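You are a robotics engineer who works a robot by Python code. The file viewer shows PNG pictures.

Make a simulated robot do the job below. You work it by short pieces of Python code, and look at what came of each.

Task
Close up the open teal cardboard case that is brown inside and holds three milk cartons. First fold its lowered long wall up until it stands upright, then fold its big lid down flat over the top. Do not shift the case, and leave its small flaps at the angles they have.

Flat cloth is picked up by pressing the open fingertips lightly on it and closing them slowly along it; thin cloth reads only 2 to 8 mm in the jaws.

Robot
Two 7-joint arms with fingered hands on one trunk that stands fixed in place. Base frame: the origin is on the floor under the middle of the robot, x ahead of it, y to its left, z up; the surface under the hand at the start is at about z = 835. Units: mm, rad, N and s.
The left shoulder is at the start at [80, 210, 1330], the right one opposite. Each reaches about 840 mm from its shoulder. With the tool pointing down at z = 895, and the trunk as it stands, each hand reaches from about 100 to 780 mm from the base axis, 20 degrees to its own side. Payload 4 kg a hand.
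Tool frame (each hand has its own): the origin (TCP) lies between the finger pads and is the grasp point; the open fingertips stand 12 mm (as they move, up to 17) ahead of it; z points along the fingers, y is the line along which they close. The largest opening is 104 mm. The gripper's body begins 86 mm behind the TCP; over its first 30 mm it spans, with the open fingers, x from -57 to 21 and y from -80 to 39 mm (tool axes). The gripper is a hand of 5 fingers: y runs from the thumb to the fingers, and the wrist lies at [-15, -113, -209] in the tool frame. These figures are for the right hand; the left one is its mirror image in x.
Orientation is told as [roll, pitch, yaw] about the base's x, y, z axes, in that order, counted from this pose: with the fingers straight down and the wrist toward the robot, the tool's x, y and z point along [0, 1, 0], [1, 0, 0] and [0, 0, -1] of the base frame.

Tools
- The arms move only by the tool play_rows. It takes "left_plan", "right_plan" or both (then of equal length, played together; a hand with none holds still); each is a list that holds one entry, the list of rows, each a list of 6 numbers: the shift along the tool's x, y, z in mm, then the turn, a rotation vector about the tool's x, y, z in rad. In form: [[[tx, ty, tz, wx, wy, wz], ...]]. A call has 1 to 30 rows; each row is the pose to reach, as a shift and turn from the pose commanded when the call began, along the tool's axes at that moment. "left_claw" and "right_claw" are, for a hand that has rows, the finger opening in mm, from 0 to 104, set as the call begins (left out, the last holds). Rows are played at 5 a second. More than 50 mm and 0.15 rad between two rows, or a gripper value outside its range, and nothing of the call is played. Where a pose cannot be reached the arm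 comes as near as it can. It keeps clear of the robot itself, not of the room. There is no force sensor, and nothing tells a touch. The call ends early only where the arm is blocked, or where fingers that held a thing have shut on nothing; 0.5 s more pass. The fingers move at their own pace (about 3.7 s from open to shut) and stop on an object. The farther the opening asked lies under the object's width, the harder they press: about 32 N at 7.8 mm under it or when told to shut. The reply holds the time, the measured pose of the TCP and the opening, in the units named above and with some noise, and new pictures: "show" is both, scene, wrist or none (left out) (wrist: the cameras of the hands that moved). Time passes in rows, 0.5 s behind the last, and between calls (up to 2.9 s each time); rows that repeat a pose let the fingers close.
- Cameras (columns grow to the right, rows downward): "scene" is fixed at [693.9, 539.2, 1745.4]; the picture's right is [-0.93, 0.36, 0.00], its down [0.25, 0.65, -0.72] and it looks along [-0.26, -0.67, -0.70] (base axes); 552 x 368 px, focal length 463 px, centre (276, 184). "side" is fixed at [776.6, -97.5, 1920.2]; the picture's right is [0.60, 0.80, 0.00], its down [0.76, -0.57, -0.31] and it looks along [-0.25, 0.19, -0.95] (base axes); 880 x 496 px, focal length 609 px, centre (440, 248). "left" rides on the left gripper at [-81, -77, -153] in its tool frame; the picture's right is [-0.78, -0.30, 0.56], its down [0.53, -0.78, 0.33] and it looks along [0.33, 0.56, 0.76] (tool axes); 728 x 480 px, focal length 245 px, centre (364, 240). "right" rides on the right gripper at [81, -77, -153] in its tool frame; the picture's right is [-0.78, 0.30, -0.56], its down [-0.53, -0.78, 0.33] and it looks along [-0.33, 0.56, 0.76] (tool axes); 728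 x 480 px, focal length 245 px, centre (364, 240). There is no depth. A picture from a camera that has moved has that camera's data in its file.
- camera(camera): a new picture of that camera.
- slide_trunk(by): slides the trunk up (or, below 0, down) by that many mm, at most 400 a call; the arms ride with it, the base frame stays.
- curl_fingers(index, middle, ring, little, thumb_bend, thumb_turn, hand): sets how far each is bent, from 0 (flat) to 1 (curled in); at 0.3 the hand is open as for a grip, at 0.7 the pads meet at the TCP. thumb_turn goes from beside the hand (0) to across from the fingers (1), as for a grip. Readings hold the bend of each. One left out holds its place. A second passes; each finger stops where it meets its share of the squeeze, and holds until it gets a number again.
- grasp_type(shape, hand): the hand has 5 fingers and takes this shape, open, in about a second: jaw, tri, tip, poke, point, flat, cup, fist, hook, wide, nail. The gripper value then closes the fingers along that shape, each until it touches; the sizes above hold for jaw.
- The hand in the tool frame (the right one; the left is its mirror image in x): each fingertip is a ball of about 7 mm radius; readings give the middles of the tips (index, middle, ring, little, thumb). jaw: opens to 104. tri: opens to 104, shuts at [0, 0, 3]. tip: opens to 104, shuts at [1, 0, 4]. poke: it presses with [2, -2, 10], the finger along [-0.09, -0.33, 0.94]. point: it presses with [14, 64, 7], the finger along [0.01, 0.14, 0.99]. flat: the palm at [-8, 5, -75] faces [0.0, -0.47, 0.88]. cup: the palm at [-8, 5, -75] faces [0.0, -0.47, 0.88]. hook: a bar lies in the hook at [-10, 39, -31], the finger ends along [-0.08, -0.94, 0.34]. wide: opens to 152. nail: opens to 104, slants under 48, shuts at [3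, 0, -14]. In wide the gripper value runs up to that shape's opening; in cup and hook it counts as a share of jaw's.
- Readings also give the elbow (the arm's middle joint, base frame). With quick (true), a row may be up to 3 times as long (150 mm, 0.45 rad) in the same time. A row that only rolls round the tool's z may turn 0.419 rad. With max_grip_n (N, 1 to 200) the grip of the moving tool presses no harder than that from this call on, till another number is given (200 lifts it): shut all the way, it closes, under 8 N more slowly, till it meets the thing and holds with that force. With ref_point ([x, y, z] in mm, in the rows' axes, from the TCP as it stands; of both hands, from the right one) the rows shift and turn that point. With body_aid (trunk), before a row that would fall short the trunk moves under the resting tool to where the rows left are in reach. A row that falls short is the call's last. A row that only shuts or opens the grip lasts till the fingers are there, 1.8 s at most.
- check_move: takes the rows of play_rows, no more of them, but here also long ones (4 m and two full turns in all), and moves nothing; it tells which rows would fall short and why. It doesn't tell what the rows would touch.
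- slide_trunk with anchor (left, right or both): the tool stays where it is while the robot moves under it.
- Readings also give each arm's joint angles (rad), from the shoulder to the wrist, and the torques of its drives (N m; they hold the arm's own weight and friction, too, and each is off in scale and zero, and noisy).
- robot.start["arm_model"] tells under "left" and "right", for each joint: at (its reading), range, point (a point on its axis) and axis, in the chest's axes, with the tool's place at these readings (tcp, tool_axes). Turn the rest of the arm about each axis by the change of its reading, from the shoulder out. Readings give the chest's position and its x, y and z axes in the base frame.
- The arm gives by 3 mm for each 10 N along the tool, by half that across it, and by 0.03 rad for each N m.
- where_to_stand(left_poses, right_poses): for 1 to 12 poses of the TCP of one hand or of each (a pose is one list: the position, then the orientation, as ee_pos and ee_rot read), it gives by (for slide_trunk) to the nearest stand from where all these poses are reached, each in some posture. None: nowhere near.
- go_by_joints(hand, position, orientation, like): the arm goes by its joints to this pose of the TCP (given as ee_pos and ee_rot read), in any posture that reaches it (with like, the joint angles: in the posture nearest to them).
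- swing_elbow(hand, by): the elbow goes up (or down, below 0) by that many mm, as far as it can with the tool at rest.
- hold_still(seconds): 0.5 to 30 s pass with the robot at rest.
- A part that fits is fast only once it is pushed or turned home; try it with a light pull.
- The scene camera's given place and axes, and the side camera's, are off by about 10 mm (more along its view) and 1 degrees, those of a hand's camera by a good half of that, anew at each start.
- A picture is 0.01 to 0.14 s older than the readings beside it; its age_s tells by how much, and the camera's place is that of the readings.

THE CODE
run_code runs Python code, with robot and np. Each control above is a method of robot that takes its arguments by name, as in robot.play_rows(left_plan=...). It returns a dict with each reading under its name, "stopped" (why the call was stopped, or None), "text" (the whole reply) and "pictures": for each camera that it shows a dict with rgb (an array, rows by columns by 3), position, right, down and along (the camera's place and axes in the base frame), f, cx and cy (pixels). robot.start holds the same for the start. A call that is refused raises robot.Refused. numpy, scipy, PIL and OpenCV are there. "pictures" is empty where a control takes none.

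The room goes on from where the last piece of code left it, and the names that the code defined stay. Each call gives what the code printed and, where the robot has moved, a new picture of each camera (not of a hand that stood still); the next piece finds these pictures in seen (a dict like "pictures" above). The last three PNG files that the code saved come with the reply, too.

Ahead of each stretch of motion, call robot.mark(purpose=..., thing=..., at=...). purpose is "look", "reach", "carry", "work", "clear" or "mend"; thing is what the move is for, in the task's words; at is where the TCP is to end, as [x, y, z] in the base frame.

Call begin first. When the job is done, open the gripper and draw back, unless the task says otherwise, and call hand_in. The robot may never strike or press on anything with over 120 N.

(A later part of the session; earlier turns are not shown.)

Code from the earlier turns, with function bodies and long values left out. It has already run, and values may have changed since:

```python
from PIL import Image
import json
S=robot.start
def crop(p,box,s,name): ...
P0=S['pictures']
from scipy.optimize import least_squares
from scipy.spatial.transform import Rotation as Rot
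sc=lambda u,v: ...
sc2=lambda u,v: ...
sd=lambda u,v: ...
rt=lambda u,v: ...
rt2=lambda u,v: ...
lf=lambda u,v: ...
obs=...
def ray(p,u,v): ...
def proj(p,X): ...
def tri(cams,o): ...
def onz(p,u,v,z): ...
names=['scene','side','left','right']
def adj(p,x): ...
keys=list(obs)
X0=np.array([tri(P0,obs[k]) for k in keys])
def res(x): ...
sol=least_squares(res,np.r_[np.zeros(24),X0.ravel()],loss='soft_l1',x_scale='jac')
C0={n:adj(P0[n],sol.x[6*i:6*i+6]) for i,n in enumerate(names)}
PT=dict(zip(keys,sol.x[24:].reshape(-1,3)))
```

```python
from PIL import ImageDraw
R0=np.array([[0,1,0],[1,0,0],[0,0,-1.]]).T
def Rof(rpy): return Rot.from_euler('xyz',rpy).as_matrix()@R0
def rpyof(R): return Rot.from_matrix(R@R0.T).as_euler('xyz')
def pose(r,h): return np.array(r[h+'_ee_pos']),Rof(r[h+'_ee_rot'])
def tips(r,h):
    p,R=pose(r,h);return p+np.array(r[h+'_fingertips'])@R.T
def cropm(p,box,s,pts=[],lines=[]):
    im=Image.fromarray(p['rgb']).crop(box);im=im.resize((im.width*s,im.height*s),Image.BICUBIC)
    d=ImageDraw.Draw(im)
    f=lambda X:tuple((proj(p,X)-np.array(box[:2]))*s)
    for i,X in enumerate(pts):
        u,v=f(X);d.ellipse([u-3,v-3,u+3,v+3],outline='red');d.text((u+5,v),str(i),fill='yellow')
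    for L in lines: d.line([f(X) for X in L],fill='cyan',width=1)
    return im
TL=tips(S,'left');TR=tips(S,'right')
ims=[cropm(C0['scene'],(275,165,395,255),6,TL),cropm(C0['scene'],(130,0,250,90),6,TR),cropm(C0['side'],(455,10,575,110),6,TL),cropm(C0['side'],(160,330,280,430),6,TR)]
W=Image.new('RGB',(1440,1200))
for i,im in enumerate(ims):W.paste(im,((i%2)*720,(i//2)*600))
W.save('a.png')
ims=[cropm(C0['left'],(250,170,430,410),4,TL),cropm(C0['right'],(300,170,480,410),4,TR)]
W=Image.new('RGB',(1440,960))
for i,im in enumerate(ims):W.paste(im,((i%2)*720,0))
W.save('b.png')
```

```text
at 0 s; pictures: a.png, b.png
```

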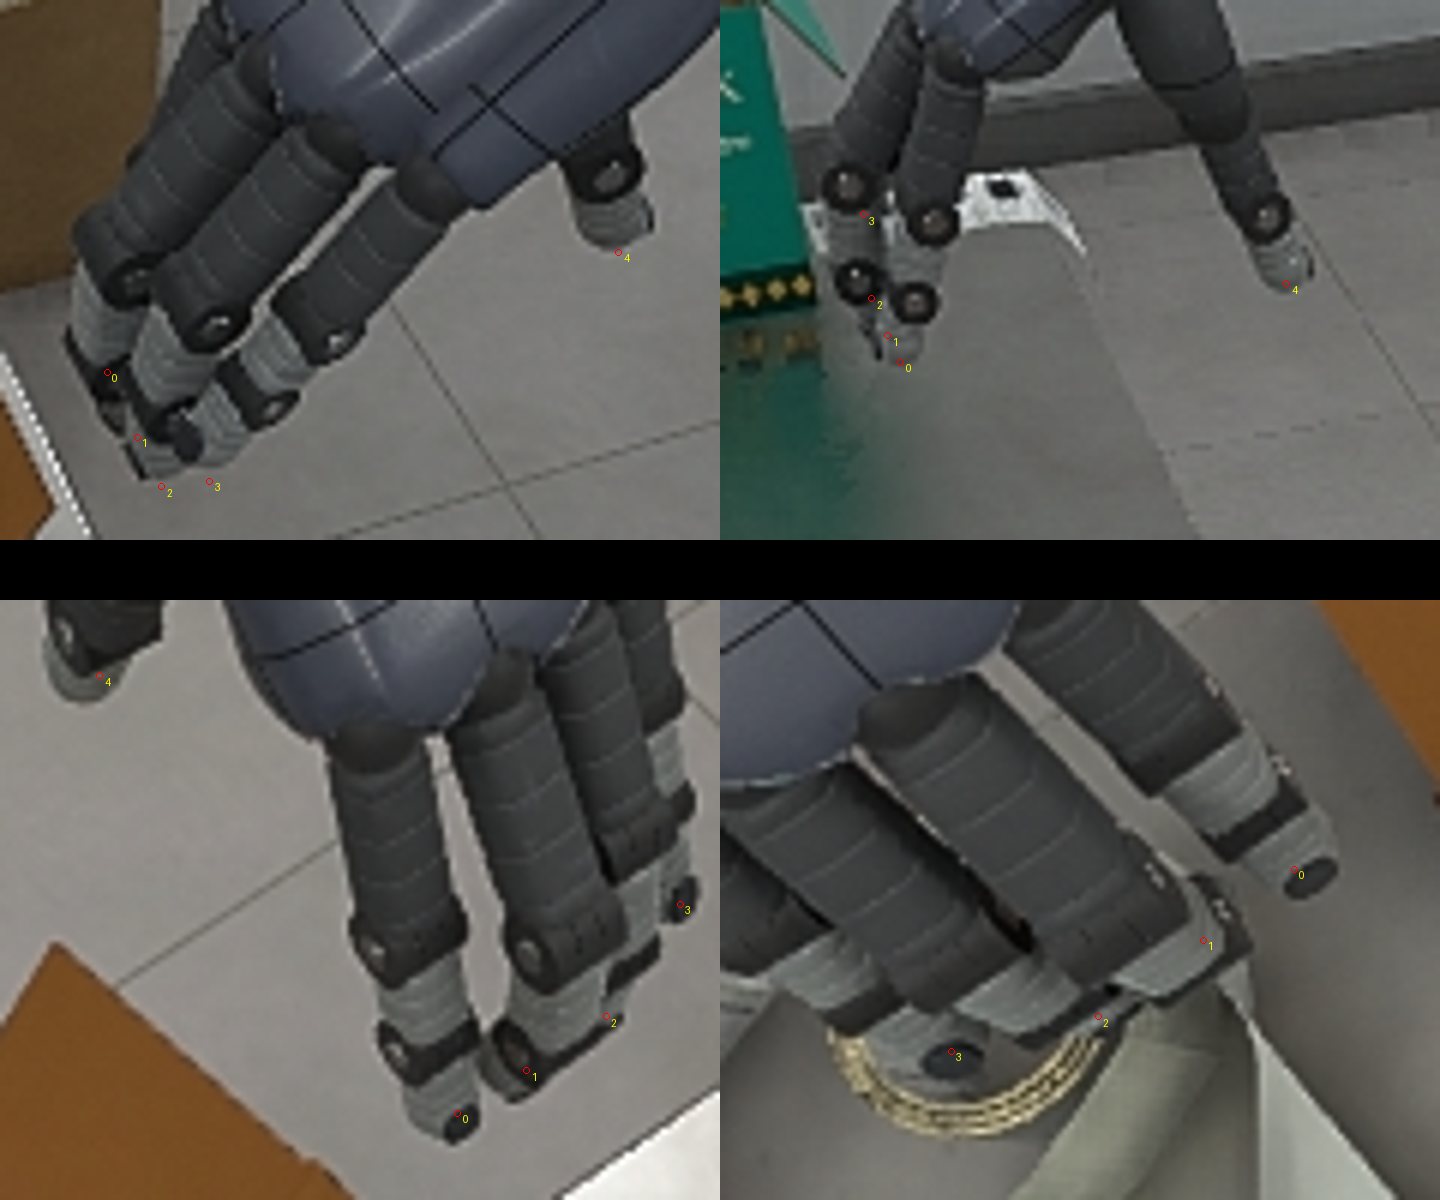

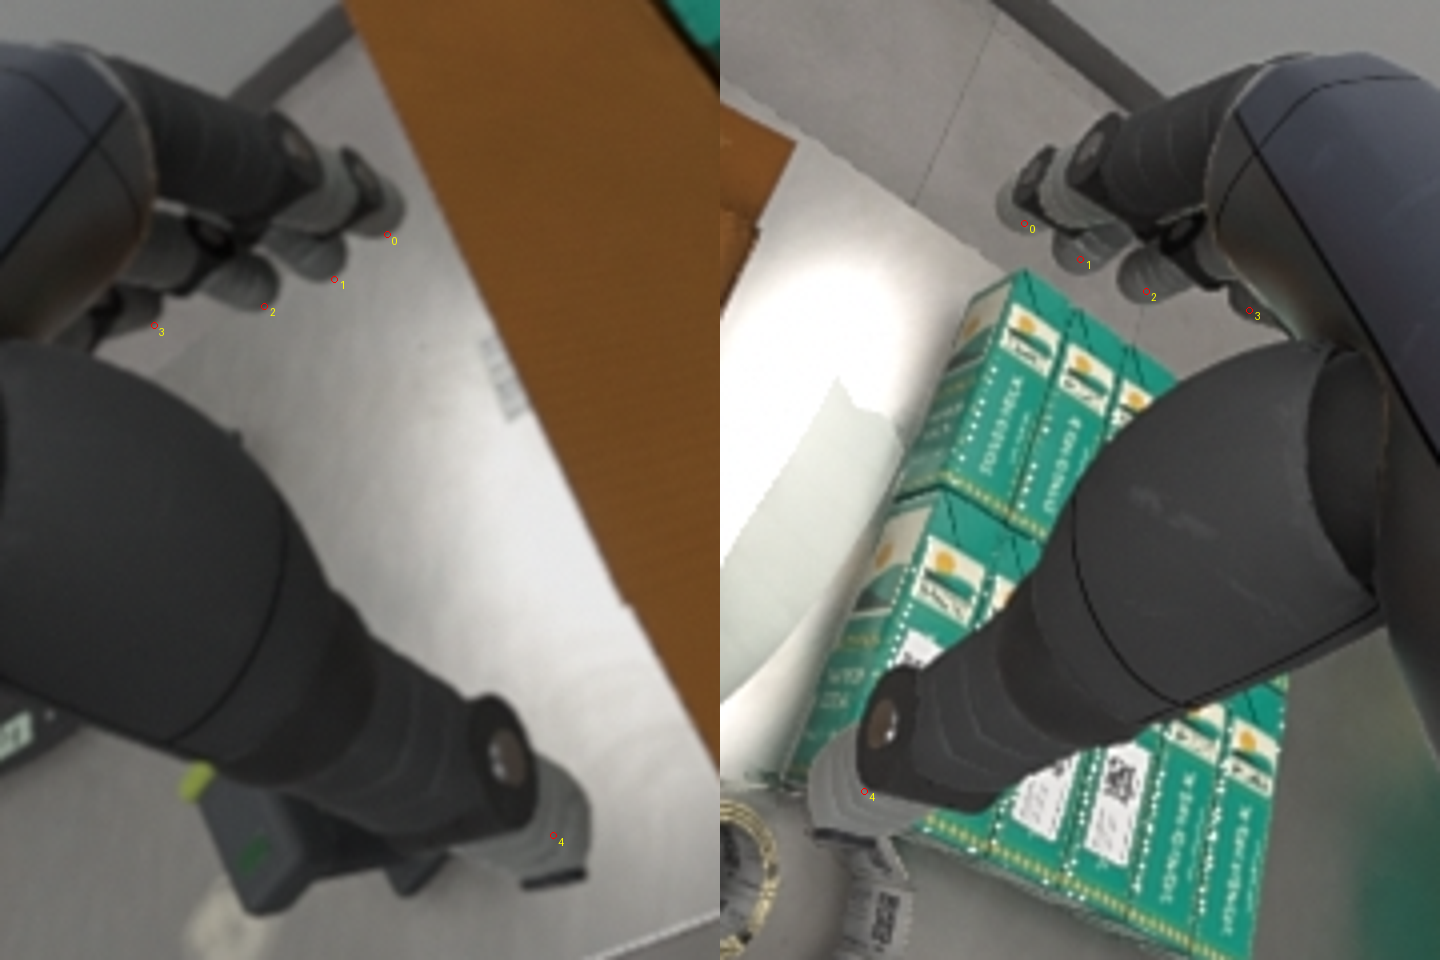

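```python
known=[('scene',TL[4],275+612/6,165+215/6),('scene',TL[3],275+207/6,165+432/6),('scene',TR[4],130+565/6,265/6),('scene',TR[0],130+183/6,340/6),
('side',TL[4],455+87/6,10+65/6),('side',TL[0],455+440/6,10+503/6),('side',TR[0],160+575/6,330+255/6),('side',TR[3],160+225/6,330+445/6),
('left',TL[0],250+375/4,170+207/4),('left',TL[1],250+318/4,170+252/4),('left',TL[2],250+248/4,170+283/4),('left',TL[4],250+538/4,170+830/4),
('right',TR[0],300+305/4,170+203/4),('right',TR[1],300+362/4,170+246/4),('right',TR[2],300+425/4,170+276/4),('right',TR[4],300+142/4,170+785/4)]
obs['backflap_near']=obs['backflap_near'][:2]
def res2(x):
    cams={n:adj(P0[n],x[6*i:6*i+6]) for i,n in enumerate(names)}
    X=dict(zip(keys,x[24:].reshape(-1,3)))
    r=list(res(x))
    for c,T,u,v in known: r+=list((proj(cams[c],T)-[u,v])/(1.5 if c in('scene','side') else 2.5))
    r+=[(X['tablecorner1'][2]-835)/4,(X['tablecorner2'][2]-835)/4,(X['ltop_near'][2]-X['ltop_far'][2])/3,(X['c1a'][2]-X['c3b'][2])/2,(X['c1b'][2]-X['c3a'][2])/2]
    return np.array(r)
sol=least_squares(res2,sol.x,loss='soft_l1',x_scale='jac')
print(np.round(sol.x[:24].reshape(4,6),4).tolist())
C0={n:adj(P0[n],sol.x[6*i:6*i+6]) for i,n in enumerate(names)}
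PT=dict(zip(keys,sol.x[24:].reshape(-1,3)))
np.set_printoptions(suppress=True,precision=3,linewidth=160)
for k,x0 in zip(keys,X0): print(k,np.round(PT[k],1),[round(float(np.linalg.norm(proj(C0[c],PT[k])-[u,v])),1) for c,u,v in obs[k]])
print([np.round(proj(C0[c],T)-[u,v],1).tolist() for c,T,u,v in known])
print('roll core',tri(C0,[sc2(832,675),rt2(935,1255),('side',203,403)]))
print('stack top far',tri(C0,[sc2(97,775),('right',300+303/4,170+270/4)]), 'bottom',onz(C0['scene'],*sc2(135,857)[1:],835),onz(C0['scene'],*sc2(725,725)[1:],835))
for uv in [(350,903),(600,855),(695,785),(800,800),(880,780)]:print(uv,onz(C0['scene'],*sc2(*uv)[1:],835))
for uv in [(1097,622),(940,870),(880,1085),(780,1230),(860,1130)]:print(uv,onz(C0['right'],*rt2(*uv)[1:],835),onz(C0['right'],*rt2(*uv)[1:],935))
```

```text
[[-3.5791, 16.9896, 6.5809, -0.0072, 0.0114, 0.0137], [-0.8686, -3.2373, -3.4079, -0.0107, 0.005, 0.0057], [1.9368, 1.3991, -9.851, -0.0019, -0.0047, -0.0018], [-0.4066, -1.2815, -1.1215, -0.0001, 0.0058, -0.0082]]
wfar_flap_top [ 907.8 -216.   938.3] [0.2, 0.3, 0.3]
wfar_flap_hinge [899.8 -31.8 910.3] [0.2, 0.1, 0.4, 0.5]
wfar_top [ 869.9 -226.8  875.8] [0.2, 0.1, 0.2]
lip_far [ 847.  -227.8  906.6] [0.2, 0.4, 1.0]
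lip_near [ 528.3 -244.1  907.9] [1.0, 0.5]
wnear_top [ 501.1 -248.9  871.4] [0.4, 0.7, 0.5]
wnear_flap_top [ 439.4 -241.3  920.6] [0.8, 0.0, 0.4]
wnear_flap_hinge [430.6 -72.9 893. ] [0.4, 0.2, 0.1, 0.1]
whinge_near [490.6 -51.8 848.8] [0.4, 2.3, 0.3]
whinge_far [865.2 -31.2 838.8] [0.7, 0.5, 0.2]
lid_near_top [ 388.4  221.8 1178.3] [0.2, 0.4, 0.1]
lid_near_h [ 393.6  125.5 1059.4] [0.3, 0.2, 0.2]
lid_far_top [ 936.1  247.4 1180.6] [0.0, 0.1]
lid_far_h [ 942.2  152.7 1058.8] [0.1, 0.2, 0.1]
lhinge_far [ 852.   143.  1049.1] [0.2, 0.5, 1.9]
lhinge_near [ 486.2  122.6 1052.9] [0.3, 0.3]
ltop_near [ 472.   230.9 1183.5] [0.3, 0.3]
ltop_far [ 852.6  249.3 1184.1] [0.1, 0.3]
backflap_near [ 488.9   43.5 1043.6] [0.3, 0.2]
backflap_far [ 854.3   60.4 1041.4] [0.8, 0.5, 1.6]
botflap_near [491.1 -38.3 927.8] [0.1, 0.1]
botflap_far [858.5 -20.8 928.9] [0.7, 0.6]
paper_tip [ 820.6 -344.   837.9] [0.4, 1.1, 1.7]
c1a [ 542.8   39.8 1041.3] [0.9, 0.7, 0.3, 1.1]
c1b [ 599.6   40.6 1043.6] [0.7, 0.3, 0.0, 0.4]
c3a [ 740.7   50.3 1043.6] [0.6, 0.7, 0.5, 0.6]
c3b [ 797.5   49.6 1042. ] [0.2, 0.1, 0.4, 0.3]
tablecorner1 [404.   47.6 834.8] [0.3, 0.4, 1.3]
tablecorner2 [388.4  55.2 834.1] [0.1, 0.1, 0.4]
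[[0.0, -0.1], [-0.2, 0.5], [0.1, 0.1], [-0.1, 0.4], [0.4, -0.1], [1.3, -0.4], [-0.7, 0.3], [0.7, -1.0], [-0.0, 1.5], [0.9, 1.7], [0.6, 0.9], [1.0, -1.9], [0.7, 1.3], [0.7, -0.2], [1.5, 0.5], [0.7, -0.4]]
roll core [ 482.235 -379.846  901.3  ]
stack top far [ 947.872 -430.016  917.129] bottom [ 950.914 -437.463  835.   ] [ 549.509 -430.836  835.   ]
(350, 903) [ 820.036 -346.999  835.   ]
(600, 855) [ 658.428 -334.305  835.   ]
(695, 785) [ 583.583 -378.031  835.   ]
(800, 800) [ 518.531 -339.104  835.   ]
(880, 780) [ 460.665 -339.206  835.   ]
(1097, 622) [ 817.473 -347.312  835.   ] [ 768.55 -315.15  935.  ]
(940, 870) [ 642.444 -322.743  835.   ] [ 619.494 -294.228  935.   ]
(880, 1085) [ 537.378 -341.439  835.   ] [ 530.02  -310.148  935.   ]
(780, 1230) [ 467.365 -325.886  835.   ] [ 470.396 -296.904  935.   ]
(860, 1130) [ 516.24  -341.502  835.   ] [ 512.019 -310.202  935.   ]
at 0 s; pictures: none, as the robot has not moved
```

```python
pR,RR=pose(S,'right');pL,RL=pose(S,'left')
for n,o in {'PIP':[('scene',130+215/6,223/6),('right',300+373/4,170+147/4),('side',160+495/6,330+85/6)],'DIP':[('scene',130+195/6,302/6),('right',300+315/4,170+175/4),('side',160+560/6,330+165/6)],'thumbIP':[('scene',130+548/6,217/6),('right',300+163/4,170+720/4)]}.items():
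    print(n,RR.T@(tri(C0,o)-pR))
for n,o in {'PIP':[('side',455+370/6,10+345/6),('left',250+297/4,170+148/4)],'DIP':[('side',455+394/6,10+450/6),('left',250+362/4,170+178/4)]}.items():
    print('L',n,RL.T@(tri(C0,o)-pL))
AM=S['arm_model']
def fk(h,q,chest=np.array([4.2,.3,1329.5])):
    m=AM[h];R=np.eye(3);t=np.zeros(3);pts=[]
    for i in range(7):
        a=np.array(m['axis'][i]);a/=np.linalg.norm(a);p=np.array(m['point'][i])
        pts.append(R@p+t)
        Ri=Rot.from_rotvec(a*(q[i]-m['at'][i])).as_matrix()
        t=t+R@(p-Ri@p);R=R@Ri
    CA=np.array(S['chest axes']).T
    return chest+CA@(R@np.array(m['tcp'])+t),CA@R@np.array(m['tool_axes']).T,chest+np.array(pts)@CA.T
def ik(h,p,R,q0,chest=np.array([4.2,.3,1329.5]),w=3):
    lo,hi=np.array(AM[h]['range']).T
    def f(q):
        a,B,_=fk(h,q,chest)
        return np.r_[a-p,300*Rot.from_matrix(B@R.T).as_rotvec(),w*(q-q0)]
    s=least_squares(f,np.clip(q0,lo+1e-3,hi-1e-3),bounds=(lo,hi))
    return s.x,np.linalg.norm(s.fun[:6])
print(fk('right',S['right_joint angles']))
yaw=0.052
U=np.array([np.cos(yaw),np.sin(yaw),0]);V=np.array([-np.sin(yaw),np.cos(yaw),0]);Z=np.array([0,0,1.])
O=np.array([491,-50.5,835.]);CF=np.c_[U,V,Z]
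tocase=lambda X:(np.array(X)-O)@CF
for k in keys: print(k,np.round(tocase(PT[k]),1))
```

```text
PIP [ 17.501  43.204 -37.138]
DIP [ 14.938  51.854 -13.49 ]
thumbIP [ 11.264 -52.571 -19.528]
L PIP [-17.417  42.517 -38.759]
L DIP [-15.209  51.301 -14.926]
(array([ 560.115, -211.44 , 1358.747]), array([[ 0.002,  1.   ,  0.   ],
       [ 1.   , -0.002, -0.   ],
       [-0.   ,  0.   , -1.   ]]), array([[  80.169, -209.908, 1399.594],
       [  80.159, -209.915, 1329.593],
       [ 161.127, -249.185, 1329.844],
       [ 345.484, -350.458, 1313.487],
       [ 366.362, -303.624, 1397.075],
       [ 446.616, -226.197, 1567.912],
       [ 488.742, -226.282, 1512.104]]))
wfar_flap_top [ 407.6 -187.   103.3]
wfar_flap_hinge [409.2  -2.5  75.3]
wfar_top [ 369.2 -195.7   40.8]
lip_far [ 346.3 -195.6   71.6]
lip_near [  27.2 -195.3   72.9]
wnear_top [  -0.2 -198.7   36.4]
wnear_flap_top [ -61.5 -187.9   85.6]
wnear_flap_hinge [-61.5 -19.2  58. ]
whinge_near [-0.5 -1.3 13.8]
whinge_far [374.6  -0.2   3.8]
lid_near_top [-88.4 277.2 343.3]
lid_near_h [-88.1 180.8 224.4]
lid_far_top [459.9 274.4 345.6]
lid_far_h [461.1 179.5 223.8]
lhinge_far [370.6 174.5 214.1]
lhinge_near [  4.2 173.1 217.9]
ltop_near [ -4.3 282.  348.5]
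ltop_far [376.7 280.6 349.1]
backflap_near [  2.8  94.  208.6]
backflap_far [368.5  91.9 206.4]
botflap_near [ 0.7 12.2 92.8]
botflap_far [368.6  10.6  93.9]
paper_tip [ 313.9 -310.2    2.9]
c1a [ 56.4  87.5 206.3]
c1b [113.2  85.4 208.6]
c3a [254.6  87.7 208.6]
c3b [311.3  84.1 207. ]
tablecorner1 [-81.8 102.5  -0.2]
tablecorner2 [-97.  110.9  -0.9]
at 0 s; pictures: none, as the robot has not moved
```

```python
def onx(cam,u,v,p,R,x):
    P,d=ray(C0[cam],u,v);P=R.T@(P-p);d=R.T@d
    return P+d*(x-P[0])/d[0]
print('R mid PIP',onx('scene',130+128/6,187/6,pR,RR,-1),'DIP',onx('scene',130+138/6,282/6,pR,RR,-2))
print('L mid PIP',RL.T@(tri(C0,[('side',455+535/6,10+350/6),('scene',275+133/6,165+285/6)])-pL))
print('L mid PIP',onx('side',455+535/6,10+350/6,pL,RL,1),'DIP',onx('side',455+512/6,10+450/6,pL,RL,2))
for n,u,v,x in [('midPIP',133,285,20),('ringPIP',215,322,39),('ringDIP',175,420,37),('litPIP',338,343,55),('litDIP',275,408,52)]:
    print(n,onx('scene',275+u/6,165+v/6,pL,RL,x))
def oriR(a,psi,roll=0):
    a,psi,roll=np.radians([a,psi,roll])
    h=np.cos(psi)*V+np.sin(psi)*U
    z=np.cos(a)*h-np.sin(a)*Z;y=-np.sin(a)*h-np.cos(a)*Z
    return Rot.from_rotvec(h*roll).as_matrix()@np.c_[np.cross(y,z),y,z]
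frcase=lambda c:O+CF@np.array(c,float)
MID=np.array([-11,59,4.])
q0=np.array(S['right_joint angles'])
for dz in (0,-100,-200):
  for a,psi in [(20,0),(20,15),(20,30),(25,25),(30,40)]:
    for u in (80,130):
        R=oriR(a,psi);p=frcase([u,-215,14])-R@MID
        q,e=ik('right',p,R,q0,np.array([4.2,.3,1329.5+dz]),w=1)
        print(dz,a,psi,u,np.round(q,2),round(e,1),np.round(fk('right',q,np.array([4.2,.3,1329.5+dz]))[2][3]))
```

```text
R mid PIP [ -1.     64.561 -42.122] DIP [ -2.     66.708 -13.33 ]
L mid PIP [ 10.155  58.379 -29.167]
L mid PIP [  1.     64.085 -46.204] DIP [  2.     63.945 -13.919]
midPIP [ 20.     64.201 -40.109]
ringPIP [ 39.     55.611 -46.055]
ringDIP [ 37.     61.389 -17.95 ]
litPIP [ 55.     38.233 -50.449]
litDIP [ 52.     48.111 -32.787]
0 20 0 80 [ 0.4   1.06 -0.4   0.18  0.9  -1.48  1.07] 0.0 [ 310. -316. 1167.]
0 20 0 130 [ 0.33  1.16 -0.41  0.03  0.94 -1.38  1.07] 29.0 [ 330. -305. 1192.]
0 20 15 80 [ 0.49  0.83 -0.32  0.6   0.82 -1.49  1.4 ] 0.0 [ 262. -313. 1113.]
0 20 15 130 [ 0.35  1.13 -0.37  0.03  0.96 -1.3   1.24] 3.1 [ 326. -307. 1186.]
0 20 30 80 [ 0.5   0.67 -0.25  0.86  0.73 -1.44  1.67] 0.0 [ 227. -296. 1082.]
0 20 30 130 [ 0.42  0.87 -0.29  0.52  0.81 -1.3   1.63] 0.0 [ 276. -305. 1122.]
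0 25 25 80 [ 0.47  0.72 -0.3   0.82  0.69 -1.46  1.66] 0.0 [ 241. -299. 1092.]
0 25 25 130 [ 0.39  0.95 -0.35  0.44  0.79 -1.32  1.6 ] 0.0 [ 293. -304. 1139.]
0 30 40 80 [ 0.42  0.63 -0.27  0.99  0.52 -1.43  2.  ] 0.0 [ 226. -281. 1076.]
0 30 40 130 [ 0.36  0.83 -0.32  0.68  0.6  -1.31  1.98] 0.0 [ 272. -289. 1112.]
-100 20 0 80 [ 0.47  1.02 -0.34  0.61  0.84 -1.77  1.31] 0.0 [ 296. -327. 1056.]
-100 20 0 130 [ 0.34  1.31 -0.4   0.03  0.93 -1.57  1.14] 4.2 [ 347. -312. 1135.]
-100 20 15 80 [ 0.5   0.86 -0.26  0.88  0.78 -1.74  1.58] 0.0 [ 267. -317. 1019.]
-100 20 15 130 [ 0.42  1.06 -0.31  0.52  0.84 -1.6   1.51] 0.0 [ 308. -320. 1067.]
-100 20 30 80 [ 0.48  0.72 -0.18  1.1   0.7  -1.69  1.83] 0.0 [ 242. -298.  992.]
-100 20 30 130 [ 0.43  0.89 -0.22  0.82  0.74 -1.57  1.81] 0.0 [ 279. -307. 1026.]
-100 25 25 80 [ 0.46  0.78 -0.23  1.05  0.66 -1.73  1.8 ] 0.0 [ 255. -302. 1003.]
-100 25 25 130 [ 0.41  0.96 -0.28  0.75  0.71 -1.59  1.77] 0.0 [ 293. -309. 1042.]
-100 30 40 80 [ 0.4   0.72 -0.2   1.19  0.5  -1.71  2.1 ] 0.0 [ 247. -284.  991.]
-100 30 40 130 [ 0.36  0.88 -0.25  0.92  0.55 -1.58  2.09] 0.0 [ 283. -292. 1024.]
-200 20 0 80 [ 0.46  1.12 -0.27  0.76  0.85 -1.98  1.46] 0.0 [ 312. -332.  982.]
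-200 20 0 130 [ 0.38  1.36 -0.36  0.28  0.91 -1.8   1.32] 0.0 [ 347. -323. 1049.]
-200 20 15 80 [ 0.47  0.99 -0.18  1.    0.79 -1.96  1.72] 0.0 [ 292. -321.  948.]
-200 20 15 130 [ 0.43  1.16 -0.25  0.68  0.83 -1.81  1.66] 0.0 [ 321. -325.  992.]
-200 20 30 80 [ 0.43  0.87 -0.09  1.21  0.69 -1.92  1.97] 0.0 [ 276. -302.  921.]
-200 20 30 130 [ 0.41  1.01 -0.15  0.95  0.72 -1.79  1.94] 0.0 [ 303. -311.  954.]
-200 25 25 80 [ 0.42  0.93 -0.15  1.15  0.66 -1.96  1.92] 0.0 [ 288. -306.  934.]
-200 25 25 130 [ 0.4   1.08 -0.22  0.86  0.7  -1.81  1.88] 0.0 [ 315. -313.  972.]
-200 30 40 80 [ 0.34  0.88 -0.11  1.28  0.49 -1.95  2.18] 0.0 [ 285. -286.  923.]
-200 30 40 130 [ 0.34  1.02 -0.18  1.01  0.53 -1.81  2.17] 0.0 [ 311. -294.  957.]
at 0 s; pictures: none, as the robot has not moved
```

```python
FING={'index':[(10,22,-72),(8,43,-38),(7,51.5,-14),(6,58.5,3)],'middle':[(-10,30,-72),(-10,64,-42),(-11,65,-14),(-11,59,4)],'ring':[(-30,26,-74),(-29,56,-46),(-28,61,-18),(-28,60,0)],'little':[(-47,18,-76),(-46,38,-50),(-44,48,-33),(-43,57,-19)],'thumb':[(5,-35,-100),(2,-42,-55),(0,-52.5,-19.5),(0,-59,2)]}
RAD=[11,10,9,7.5]
cols=dict(index='red',middle='green',ring='blue',little='orange',thumb='purple')
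W=Image.new('RGB',(1500,1000),'white');d=ImageDraw.Draw(W)
for i,(a,psi,roll) in enumerate([(25,25,0),(25,25,5),(20,25,5),(25,30,5),(30,30,5),(22,20,3)]):
    R=oriR(a,psi,roll);p=frcase([115,-180,14])-R@MID
    f=lambda v,z:((i%3)*500+(v+270)*3.2,(i//3)*500+480-z*3.2)
    d.line([f(-270,0),f(-120,0)],fill='black');d.line([f(-120,24),f(-197,37),f(-196,72)],fill='brown',width=9)
    d.text(f(-265,140),str((a,psi,roll)),fill='black')
    for n,J in FING.items():
        c=[tocase(p+R@np.array(j)) for j in J]
        if n!='thumb':
            d.line([f(x[1],x[2]) for x in c],fill=cols[n])
            for x,r in zip(c,RAD): d.ellipse([f(x[1]-r,x[2]+r),f(x[1]+r,x[2]-r)],outline=cols[n])
        if i==1:print(n,np.round(c).tolist())
W.save('a.png')
```

```text
index [[117.0, -240.0, 78.0], [121.0, -218.0, 44.0], [127.0, -200.0, 27.0], [130.0, -188.0, 13.0]]
middle [[97.0, -234.0, 72.0], [99.0, -221.0, 29.0], [107.0, -197.0, 16.0], [115.0, -180.0, 14.0]]
ring [[79.0, -226.0, 78.0], [82.0, -213.0, 39.0], [91.0, -192.0, 23.0], [98.0, -177.0, 16.0]]
little [[65.0, -217.0, 88.0], [70.0, -203.0, 59.0], [75.0, -193.0, 42.0], [79.0, -185.0, 28.0]]
thumb [[117.0, -241.0, 141.0], [131.0, -200.0, 129.0], [145.0, -165.0, 124.0], [154.0, -145.0, 120.0]]
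at 0 s; pictures: a.png
```

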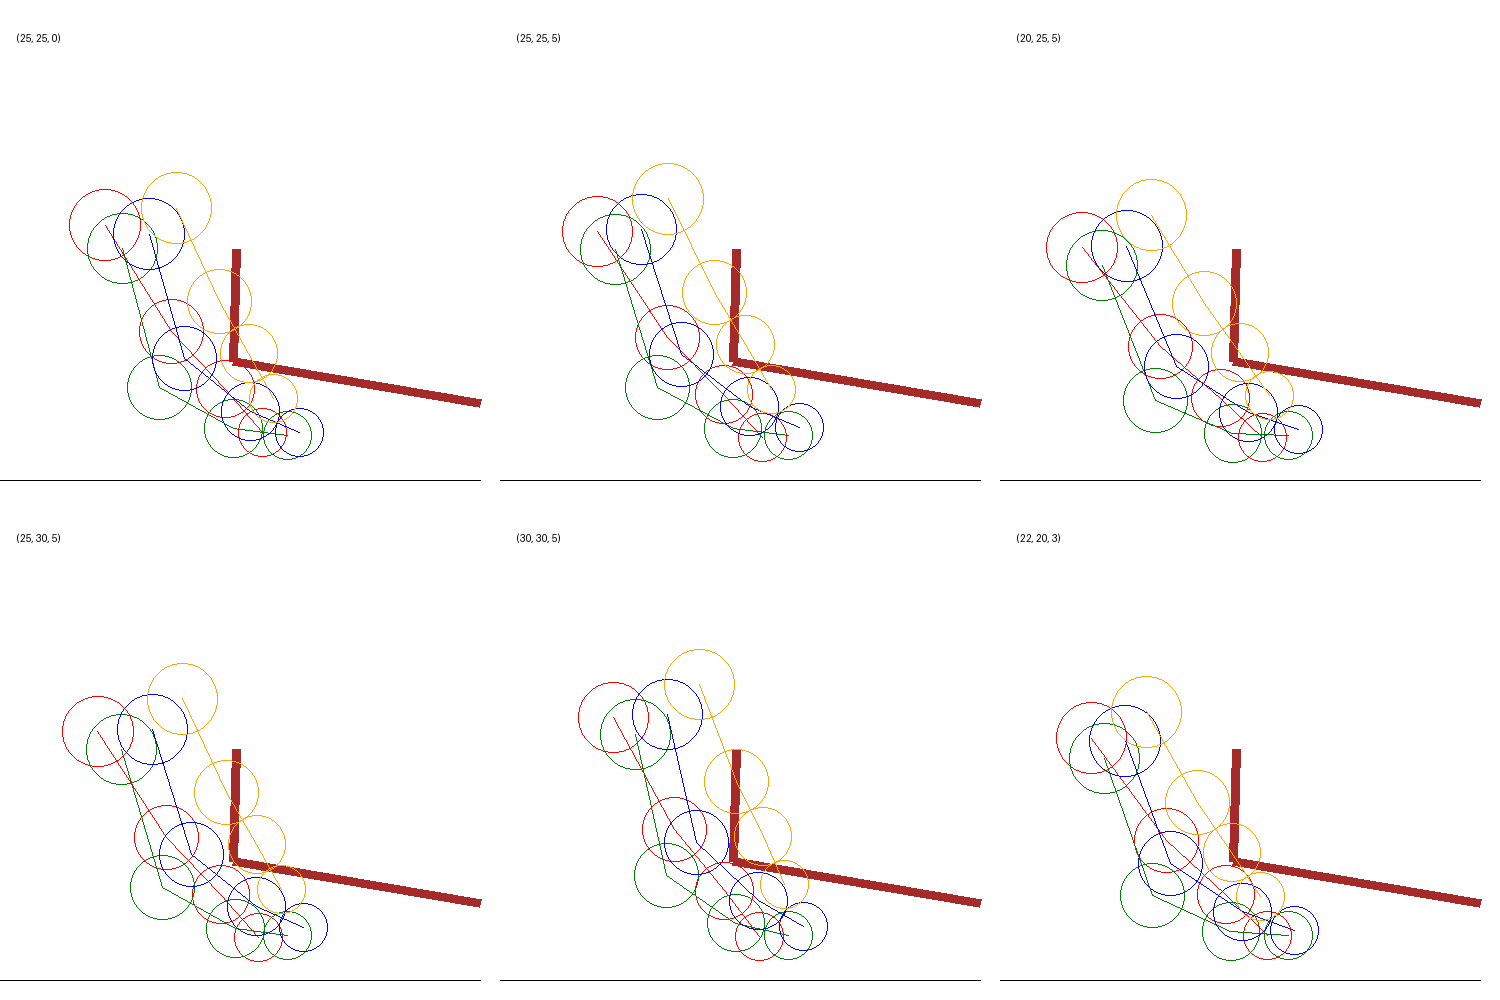

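```python
W=Image.new('RGB',(1500,1000),'white');d=ImageDraw.Draw(W)
for i,(a,psi,roll) in enumerate([(15,15,0),(15,15,-3),(18,12,-2),(12,18,-2),(10,20,0),(15,20,-4)]):
    R=oriR(a,psi,roll);p=frcase([95,-183,16])-R@MID
    f=lambda v,z:((i%3)*500+(v+270)*3.2,(i//3)*500+480-z*3.2)
    d.line([f(-270,0),f(-120,0)],fill='black');d.line([f(-120,24),f(-197,37),f(-196,72)],fill='brown',width=9)
    d.text(f(-265,140),str((a,psi,roll)),fill='black')
    for n,J in FING.items():
        c=[tocase(p+R@np.array(j)) for j in J]
        if n!='thumb':
            d.line([f(x[1],x[2]) for x in c],fill=cols[n])
            for x,r in zip(c,RAD): d.ellipse([f(x[1]-r,x[2]+r),f(x[1]+r,x[2]-r)],outline=cols[n])
    q,e=ik('right',p-35*V,R,q0,w=1);print((a,psi,roll),np.round(q,2),round(e,1),'wrist',np.round(p+R@[-15,-113,-209]),'cam',np.round(p+R@[81,-77,-153]))
    print(robot.where_to_stand(right_poses=[list(p-35*V)+list(rpyof(R))])['text'])
W.save('a.png')
```

```text
(15, 15, 0) [ 0.47  0.94 -0.31  0.36  0.92 -1.44  1.28] 0.0 wrist [ 558. -385. 1072.] cam [ 661. -361. 1023.]
by: -200.0
(15, 15, -3) [ 0.49  0.87 -0.29  0.48  0.9  -1.44  1.28] 0.0 wrist [ 547. -383. 1072.] cam [ 652. -359. 1028.]
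by: -200.0
(18, 12, -2) [ 0.47  0.92 -0.33  0.43  0.88 -1.44  1.27] 0.0 wrist [ 560. -374. 1080.] cam [ 663. -348. 1032.]
by: -200.0
(12, 18, -2) [ 0.51  0.87 -0.27  0.46  0.93 -1.43  1.29] 0.0 wrist [ 540. -392. 1063.] cam [ 646. -372. 1020.]
by: -200.0
(10, 20, 0) [ 0.51  0.89 -0.25  0.4   0.96 -1.43  1.29] 0.0 wrist [ 539. -399. 1057.] cam [ 645. -381. 1012.]
by: -200.0
(15, 20, -4) [ 0.51  0.78 -0.26  0.64  0.86 -1.42  1.38] 0.0 wrist [ 530. -377. 1071.] cam [ 638. -363. 1029.]
by: -200.0
at 0 s; pictures: scene, side, a.png
```

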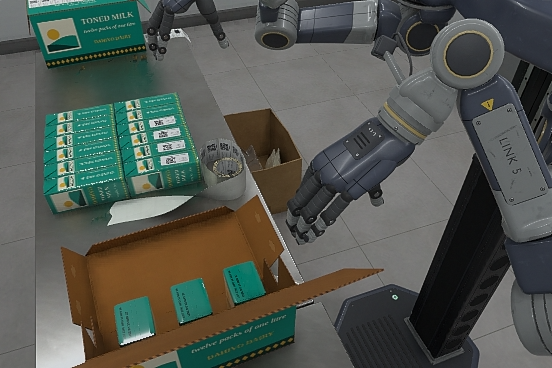

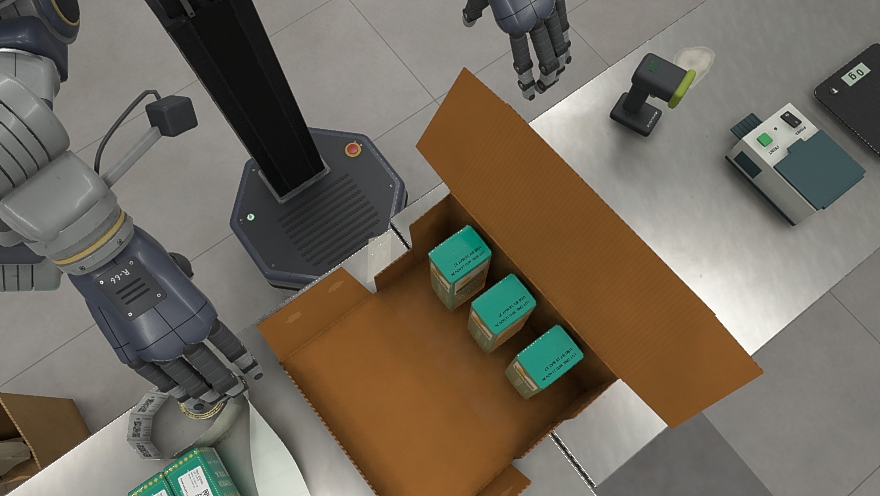

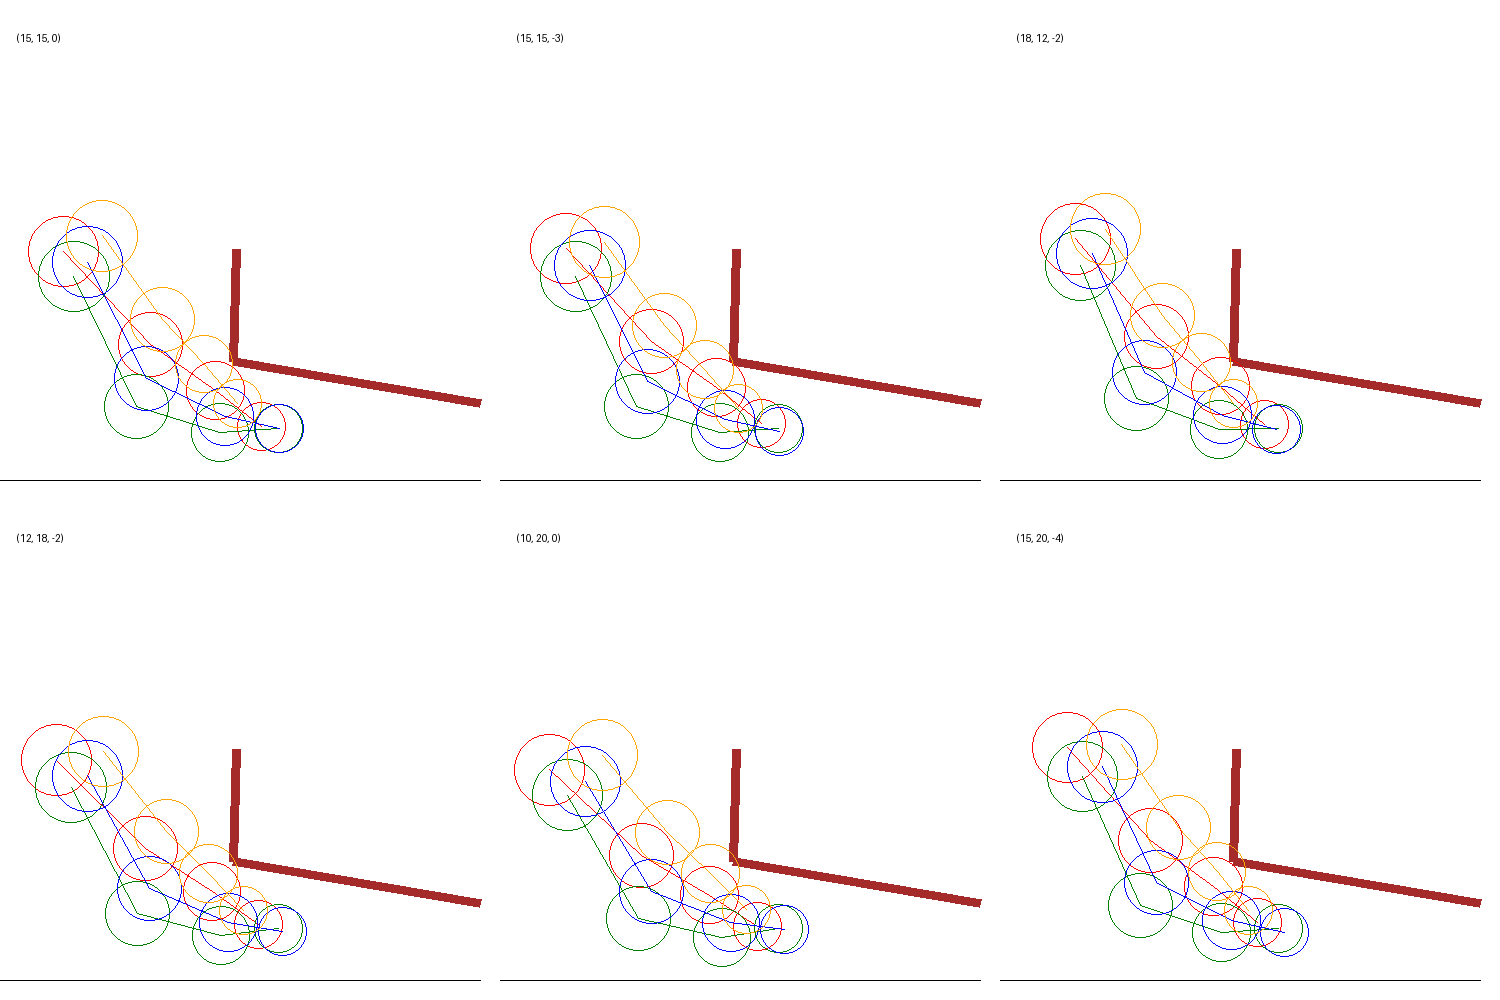

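```python
from scipy.spatial.transform import Slerp
CMD={'left':(pL.copy(),RL.copy()),'right':(pR.copy(),RR.copy())}
def rows(h,poses):
    p0,Rz=CMD[h]
    return [[ [float(x) for x in np.r_[Rz.T@(p-p0),Rot.from_matrix(Rz.T@R).as_rotvec()]] for p,R in poses]]
RW=oriR(15,15,-3)
def rp(u,v,z,R=None):
    R=RW if R is None else R
    return frcase([u,v,z])-R@MID,R
pl=lambda P:[float(x) for x in list(P[0])+list(rpyof(P[1]))]
for u in (80,120):
    print(u,robot.check_move(right_plan=rows('right',[rp(u,-222,250),rp(u,-222,120),rp(u,-222,60),rp(u,-215,16),rp(u,-183,16),rp(u,-130,130),rp(u,-5,185)]))['text'])
for u in (80,100,120,140,160):
    print(u,robot.where_to_stand(right_poses=[pl(P) for P in [rp(u,-222,120),rp(u,-215,16),rp(u,-183,16),rp(u,-130,130),rp(u,-5,185)]])['text'])
def oriL(roll,psi=0):
    # tool z turned from straight down toward -V by roll, then leaned forward (toward +U) by psi
    r,ps=np.radians([roll,psi])
    z0=-np.cos(r)*Z-np.sin(r)*V
    z=np.cos(ps)*z0+np.sin(ps)*U;y=np.cos(ps)*U-np.sin(ps)*z0
    return np.c_[np.cross(y,z),y,z]
for u in (90,130):
    LP=[(frcase([u,330,330]),oriL(70)),(frcase([u,270,320]),oriL(70)),(frcase([u,184,355]),oriL(55)),(frcase([u,80,320]),oriL(30)),(frcase([u,35,228]),oriL(5))]
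    print('L',u,robot.where_to_stand(left_poses=[pl(P) for P in LP])['text'])
    for dz in (0,-100,-200):
        q=np.array(S['left_joint angles'])
        for P in LP:
            ch=np.array([4.2,.3,1329.5+dz]);q,e=ik('left',*P,q,ch,w=1);print(dz,np.round(q,2),round(e,1),np.round(fk('left',q,ch)[2][3]))
```

```text
80 every row is in reach
right fingertips at the last pose, as now bent (base frame): [[587.0, -57.0, 1022.0], [571.0, -52.0, 1020.0], [554.0, -53.0, 1020.0], [535.0, -67.0, 1026.0], [582.0, -25.0, 1135.0]]
120 every row is in reach
right fingertips at the last pose, as now bent (base frame): [[627.0, -55.0, 1023.0], [611.0, -50.0, 1020.0], [594.0, -51.0, 1020.0], [575.0, -65.0, 1026.0], [622.0, -23.0, 1135.0]]
80 by: -200.0
100 by: -200.0
120 by: -200.0
140 by: -200.0
160 by: None
L 90 by: 0.0
0 [ 0.86  0.73 -0.37  1.26  1.48 -1.46  0.21] 0.0 [ 197.  357. 1095.]
0 [ 0.79  0.63 -0.41  1.39  1.42 -1.35  0.29] 0.0 [ 189.  332. 1077.]
0 [ 0.65  0.74 -0.53  1.63  1.1  -1.33  0.61] 0.0 [ 226.  333. 1097.]
0 [ 0.36  0.91 -0.76  1.63  0.64 -1.42  0.89] 0.0 [ 290.  303. 1135.]
0 [ 0.11  0.98 -1.    1.4   0.34 -1.5   0.98] 0.0 [ 321.  254. 1154.]
-100 [ 0.83  0.92 -0.31  1.32  1.49 -1.52  0.45] 0.0 [ 229.  381. 1032.]
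-100 [ 0.76  0.83 -0.35  1.47  1.42 -1.43  0.54] 0.0 [ 227.  358. 1013.]
-100 [ 0.62  1.02 -0.48  1.6   1.18 -1.45  0.82] 0.0 [ 275.  360. 1057.]
-100 [ 0.35  1.23 -0.75  1.57  0.85 -1.56  1.01] 0.0 [ 336.  319. 1115.]
-100 [ 0.13  1.28 -1.04  1.41  0.61 -1.64  1.04] 0.0 [ 360.  264. 1134.]
-200 [ 0.79  1.15 -0.24  1.27  1.5  -1.59  0.64] 0.0 [265. 402. 990.]
-200 [ 0.71  1.08 -0.29  1.43  1.44 -1.5   0.75] 0.0 [269. 381. 970.]
-200 [ 0.58  1.31 -0.43  1.47  1.26 -1.54  0.94] 0.0 [ 315.  373. 1036.]
-200 [ 0.33  1.54 -0.72  1.41  1.03 -1.64  1.05] 0.0 [ 359.  320. 1104.]
-200 [ 0.11  1.57 -1.03  1.31  0.84 -1.72  1.04] 0.0 [ 376.  261. 1120.]
L 130 by: -100.0
0 [ 0.78  0.84 -0.35  1.08  1.49 -1.41  0.15] 0.0 [ 226.  362. 1115.]
0 [ 0.71  0.74 -0.39  1.22  1.44 -1.3   0.23] 0.0 [ 219.  338. 1096.]
0 [ 0.58  0.83 -0.51  1.45  1.12 -1.27  0.56] 0.0 [ 251.  334. 1115.]
0 [ 0.32  0.99 -0.74  1.45  0.68 -1.34  0.83] 0.0 [ 306.  299. 1152.]
0 [ 0.07  1.05 -0.98  1.22  0.39 -1.4   0.93] 0.0 [ 333.  245. 1171.]
-100 [ 0.76  1.01 -0.31  1.14  1.48 -1.47  0.38] 0.0 [ 252.  382. 1053.]
-100 [ 0.69  0.92 -0.35  1.29  1.42 -1.38  0.48] 0.0 [ 251.  360. 1032.]
-100 [ 0.56  1.08 -0.48  1.43  1.18 -1.39  0.74] 0.0 [ 292.  355. 1074.]
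-100 [ 0.32  1.27 -0.74  1.4   0.86 -1.47  0.92] 0.0 [ 345.  311. 1128.]
-100 [ 0.09  1.32 -1.02  1.23  0.62 -1.54  0.96] 0.0 [ 365.  254. 1144.]
-200 [ 0.73  1.23 -0.25  1.09  1.49 -1.54  0.55] 0.0 [ 283.  398. 1011.]
-200 [ 0.66  1.15 -0.3   1.25  1.43 -1.45  0.66] 0.0 [287. 377. 989.]
-200 [ 0.53  1.36 -0.44  1.3   1.25 -1.48  0.85] 0.0 [ 326.  364. 1050.]
-200 [ 0.29  1.56 -0.72  1.23  1.02 -1.56  0.94] 0.0 [ 364.  308. 1112.]
-200 [ 0.07  1.58 -1.02  1.13  0.82 -1.63  0.93] 0.0 [ 378.  249. 1123.]
at 0 s; pictures: scene, side
```

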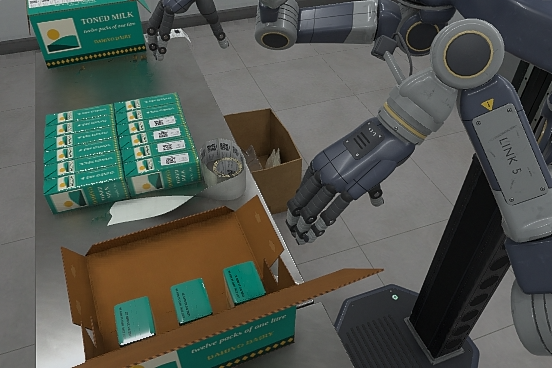

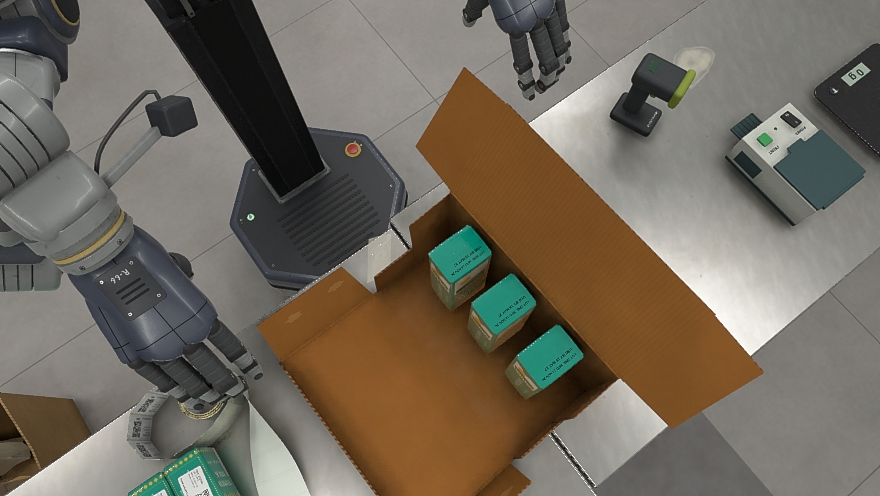

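```python
from scipy.interpolate import interp1d
cs=np.array([(900,670),(870,712),(800,735),(745,755),(695,785),(650,825),(600,855),(480,885),(350,903)],float)
cr=np.array([(870,1365),(835,1270),(845,1200),(865,1125),(890,1070),(915,960),(940,870),(1020,735),(1097,622)],float)
dn=lambda c:interp1d(np.arange(len(c)),c,axis=0)(np.linspace(0,len(c)-1,200))
STRIP=[]
for uv in cs[1:]:
    best=min(((np.linalg.norm(proj(C0['right'],X)-o[1][1:]),tuple(X)) for w in dn(cr) for o in [[sc2(*uv),rt2(*w)]] for X in [tri(C0,o)]))
    STRIP.append(best[1]);print(uv,round(best[0],1),np.round(best[1]),np.round(tocase(best[1])))
P=rp(105,-213,18)
for n,J in FING.items():print(n,np.round([tocase(P[0]+P[1]@np.array(j)) for j in J]).tolist())
cropm(C0['side'],(110,340,400,496),5,STRIP).save('a.png')
```

```text
[870. 712.] 0.1 [ 466. -333.  907.] [ -40. -281.   72.]
[800. 735.] 0.0 [ 518. -317.  917.] [  13. -268.   82.]
[745. 755.] 0.2 [ 556. -315.  913.] [  51. -267.   78.]
[695. 785.] 0.0 [ 591. -310.  902.] [  87. -264.   67.]
[650. 825.] 0.1 [ 624. -314.  872.] [ 119. -270.   37.]
[600. 855.] 0.2 [ 659. -321.  848.] [ 153. -279.   13.]
[480. 885.] 0.1 [ 738. -333.  837.] [ 232. -295.    2.]
[350. 903.] 0.3 [ 820. -349.  833.] [ 313. -315.   -2.]
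index [[106.0, -279.0, 74.0], [113.0, -253.0, 45.0], [118.0, -232.0, 31.0], [121.0, -218.0, 20.0]]
middle [[86.0, -276.0, 66.0], [94.0, -257.0, 25.0], [100.0, -231.0, 17.0], [105.0, -213.0, 18.0]]
ring [[67.0, -272.0, 69.0], [75.0, -254.0, 33.0], [83.0, -230.0, 21.0], [88.0, -213.0, 17.0]]
little [[50.0, -267.0, 76.0], [57.0, -249.0, 50.0], [64.0, -236.0, 36.0], [68.0, -226.0, 24.0]]
thumb [[95.0, -289.0, 136.0], [104.0, -245.0, 131.0], [111.0, -208.0, 132.0], [117.0, -187.0, 133.0]]
at 0 s; pictures: a.png
```

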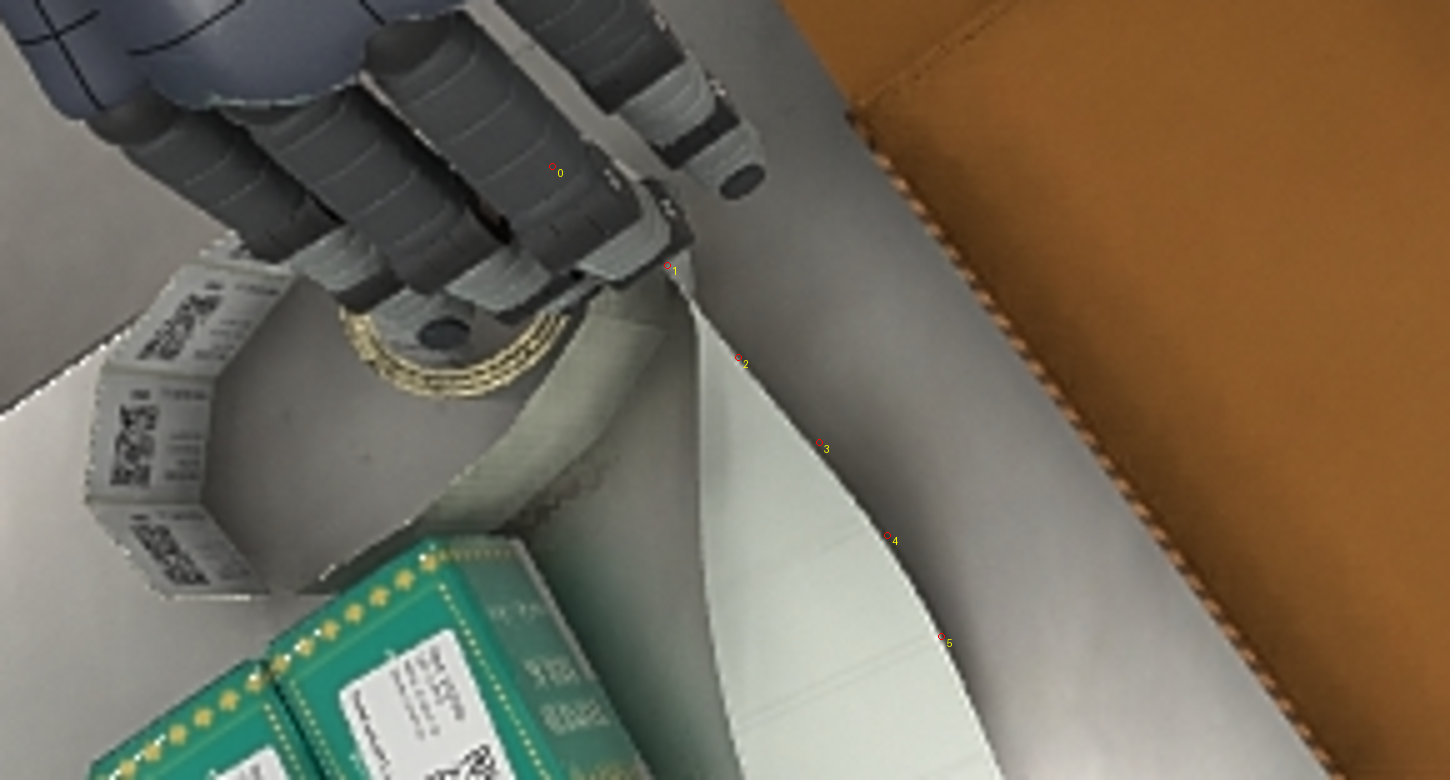

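```python
def spheres(skip=()):
    C=[];Rr=[];N=[]
    for n,J in FING.items():
        if n in skip: continue
        J=np.array(J,float);rad=RAD if n!='thumb' else [18,13,10,8.5]
        for i in range(3):
            for t in np.linspace(0,1,7):
                C.append(J[i]*(1-t)+J[i+1]*t);Rr.append(rad[i]*(1-t)+rad[i+1]*t);N.append(n)
    return np.array(C),np.array(Rr),np.array(N)
SC,SR,SN=spheres()
def segd(P,a,b):
    a=np.array(a,float);b=np.array(b,float);t=np.clip((P-a)@(b-a)/((b-a)@(b-a)),0,1)
    return np.linalg.norm(P-a-t[:,None]*(b-a),axis=1)
out=[]
for a in (5,10,15,20):
  for psi in (10,15,20,25,30,35):
    for roll in (0,-5,-10,-15,-20):
        R=oriR(a,psi,roll);c=(SC-MID)@R.T@CF
        z=5-(c[:,2]-SR).min()
        for v in np.arange(-215,-160,1.):
            P=c[:,1:]+[v,z]
            dd=np.minimum(segd(P,(-120,24),(-197,37)),segd(P,(-197,37),(-196,72)))-SR-1.5
            if dd.min()<1:break
        w=rp(180,-213,z,R);w=w[0]+R@[-15,-113,-209]
        out.append((np.linalg.norm(w-[80,-210,1150]),v,a,psi,roll,round(z,1),SN[dd.argmin()],round((c[:,1]+SR).max()+v+198,1)))
for lim in (530,545,560,575):
    print(lim,[(round(o[0]),)+o[1:] for o in sorted([o for o in out if o[0]<lim],key=lambda o:-o[-1])[:4]])
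print('scanner',tri(C0,[('side',660,75),('left',318,378)]),onz(C0['side'],636,115,835))
```

```text
530 [(499, np.float64(-193.0), 20, 25, -20, np.float64(17.9), np.str_('little'), np.float64(60.1)), (510, np.float64(-193.0), 20, 20, -20, np.float64(17.9), np.str_('index'), np.float64(59.2)), (529, np.float64(-191.0), 20, 20, -15, np.float64(16.5), np.str_('index'), np.float64(57.9)), (523, np.float64(-194.0), 20, 15, -20, np.float64(17.9), np.str_('index'), np.float64(56.9))]
545 [(499, np.float64(-193.0), 20, 25, -20, np.float64(17.9), np.str_('little'), np.float64(60.1)), (510, np.float64(-193.0), 20, 20, -20, np.float64(17.9), np.str_('index'), np.float64(59.2)), (529, np.float64(-191.0), 20, 20, -15, np.float64(16.5), np.str_('index'), np.float64(57.9)), (523, np.float64(-194.0), 20, 15, -20, np.float64(17.9), np.str_('index'), np.float64(56.9))]
560 [(499, np.float64(-193.0), 20, 25, -20, np.float64(17.9), np.str_('little'), np.float64(60.1)), (510, np.float64(-193.0), 20, 20, -20, np.float64(17.9), np.str_('index'), np.float64(59.2)), (529, np.float64(-191.0), 20, 20, -15, np.float64(16.5), np.str_('index'), np.float64(57.9)), (523, np.float64(-194.0), 20, 15, -20, np.float64(17.9), np.str_('index'), np.float64(56.9))]
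575 [(499, np.float64(-193.0), 20, 25, -20, np.float64(17.9), np.str_('little'), np.float64(60.1)), (510, np.float64(-193.0), 20, 20, -20, np.float64(17.9), np.str_('index'), np.float64(59.2)), (529, np.float64(-191.0), 20, 20, -15, np.float64(16.5), np.str_('index'), np.float64(57.9)), (561, np.float64(-189.0), 20, 15, -10, np.float64(15.0), np.str_('index'), np.float64(56.9))]
scanner [503.953 578.32  970.453] [503.068 576.406 835.   ]
at 0 s; pictures: none, as the robot has not moved
```

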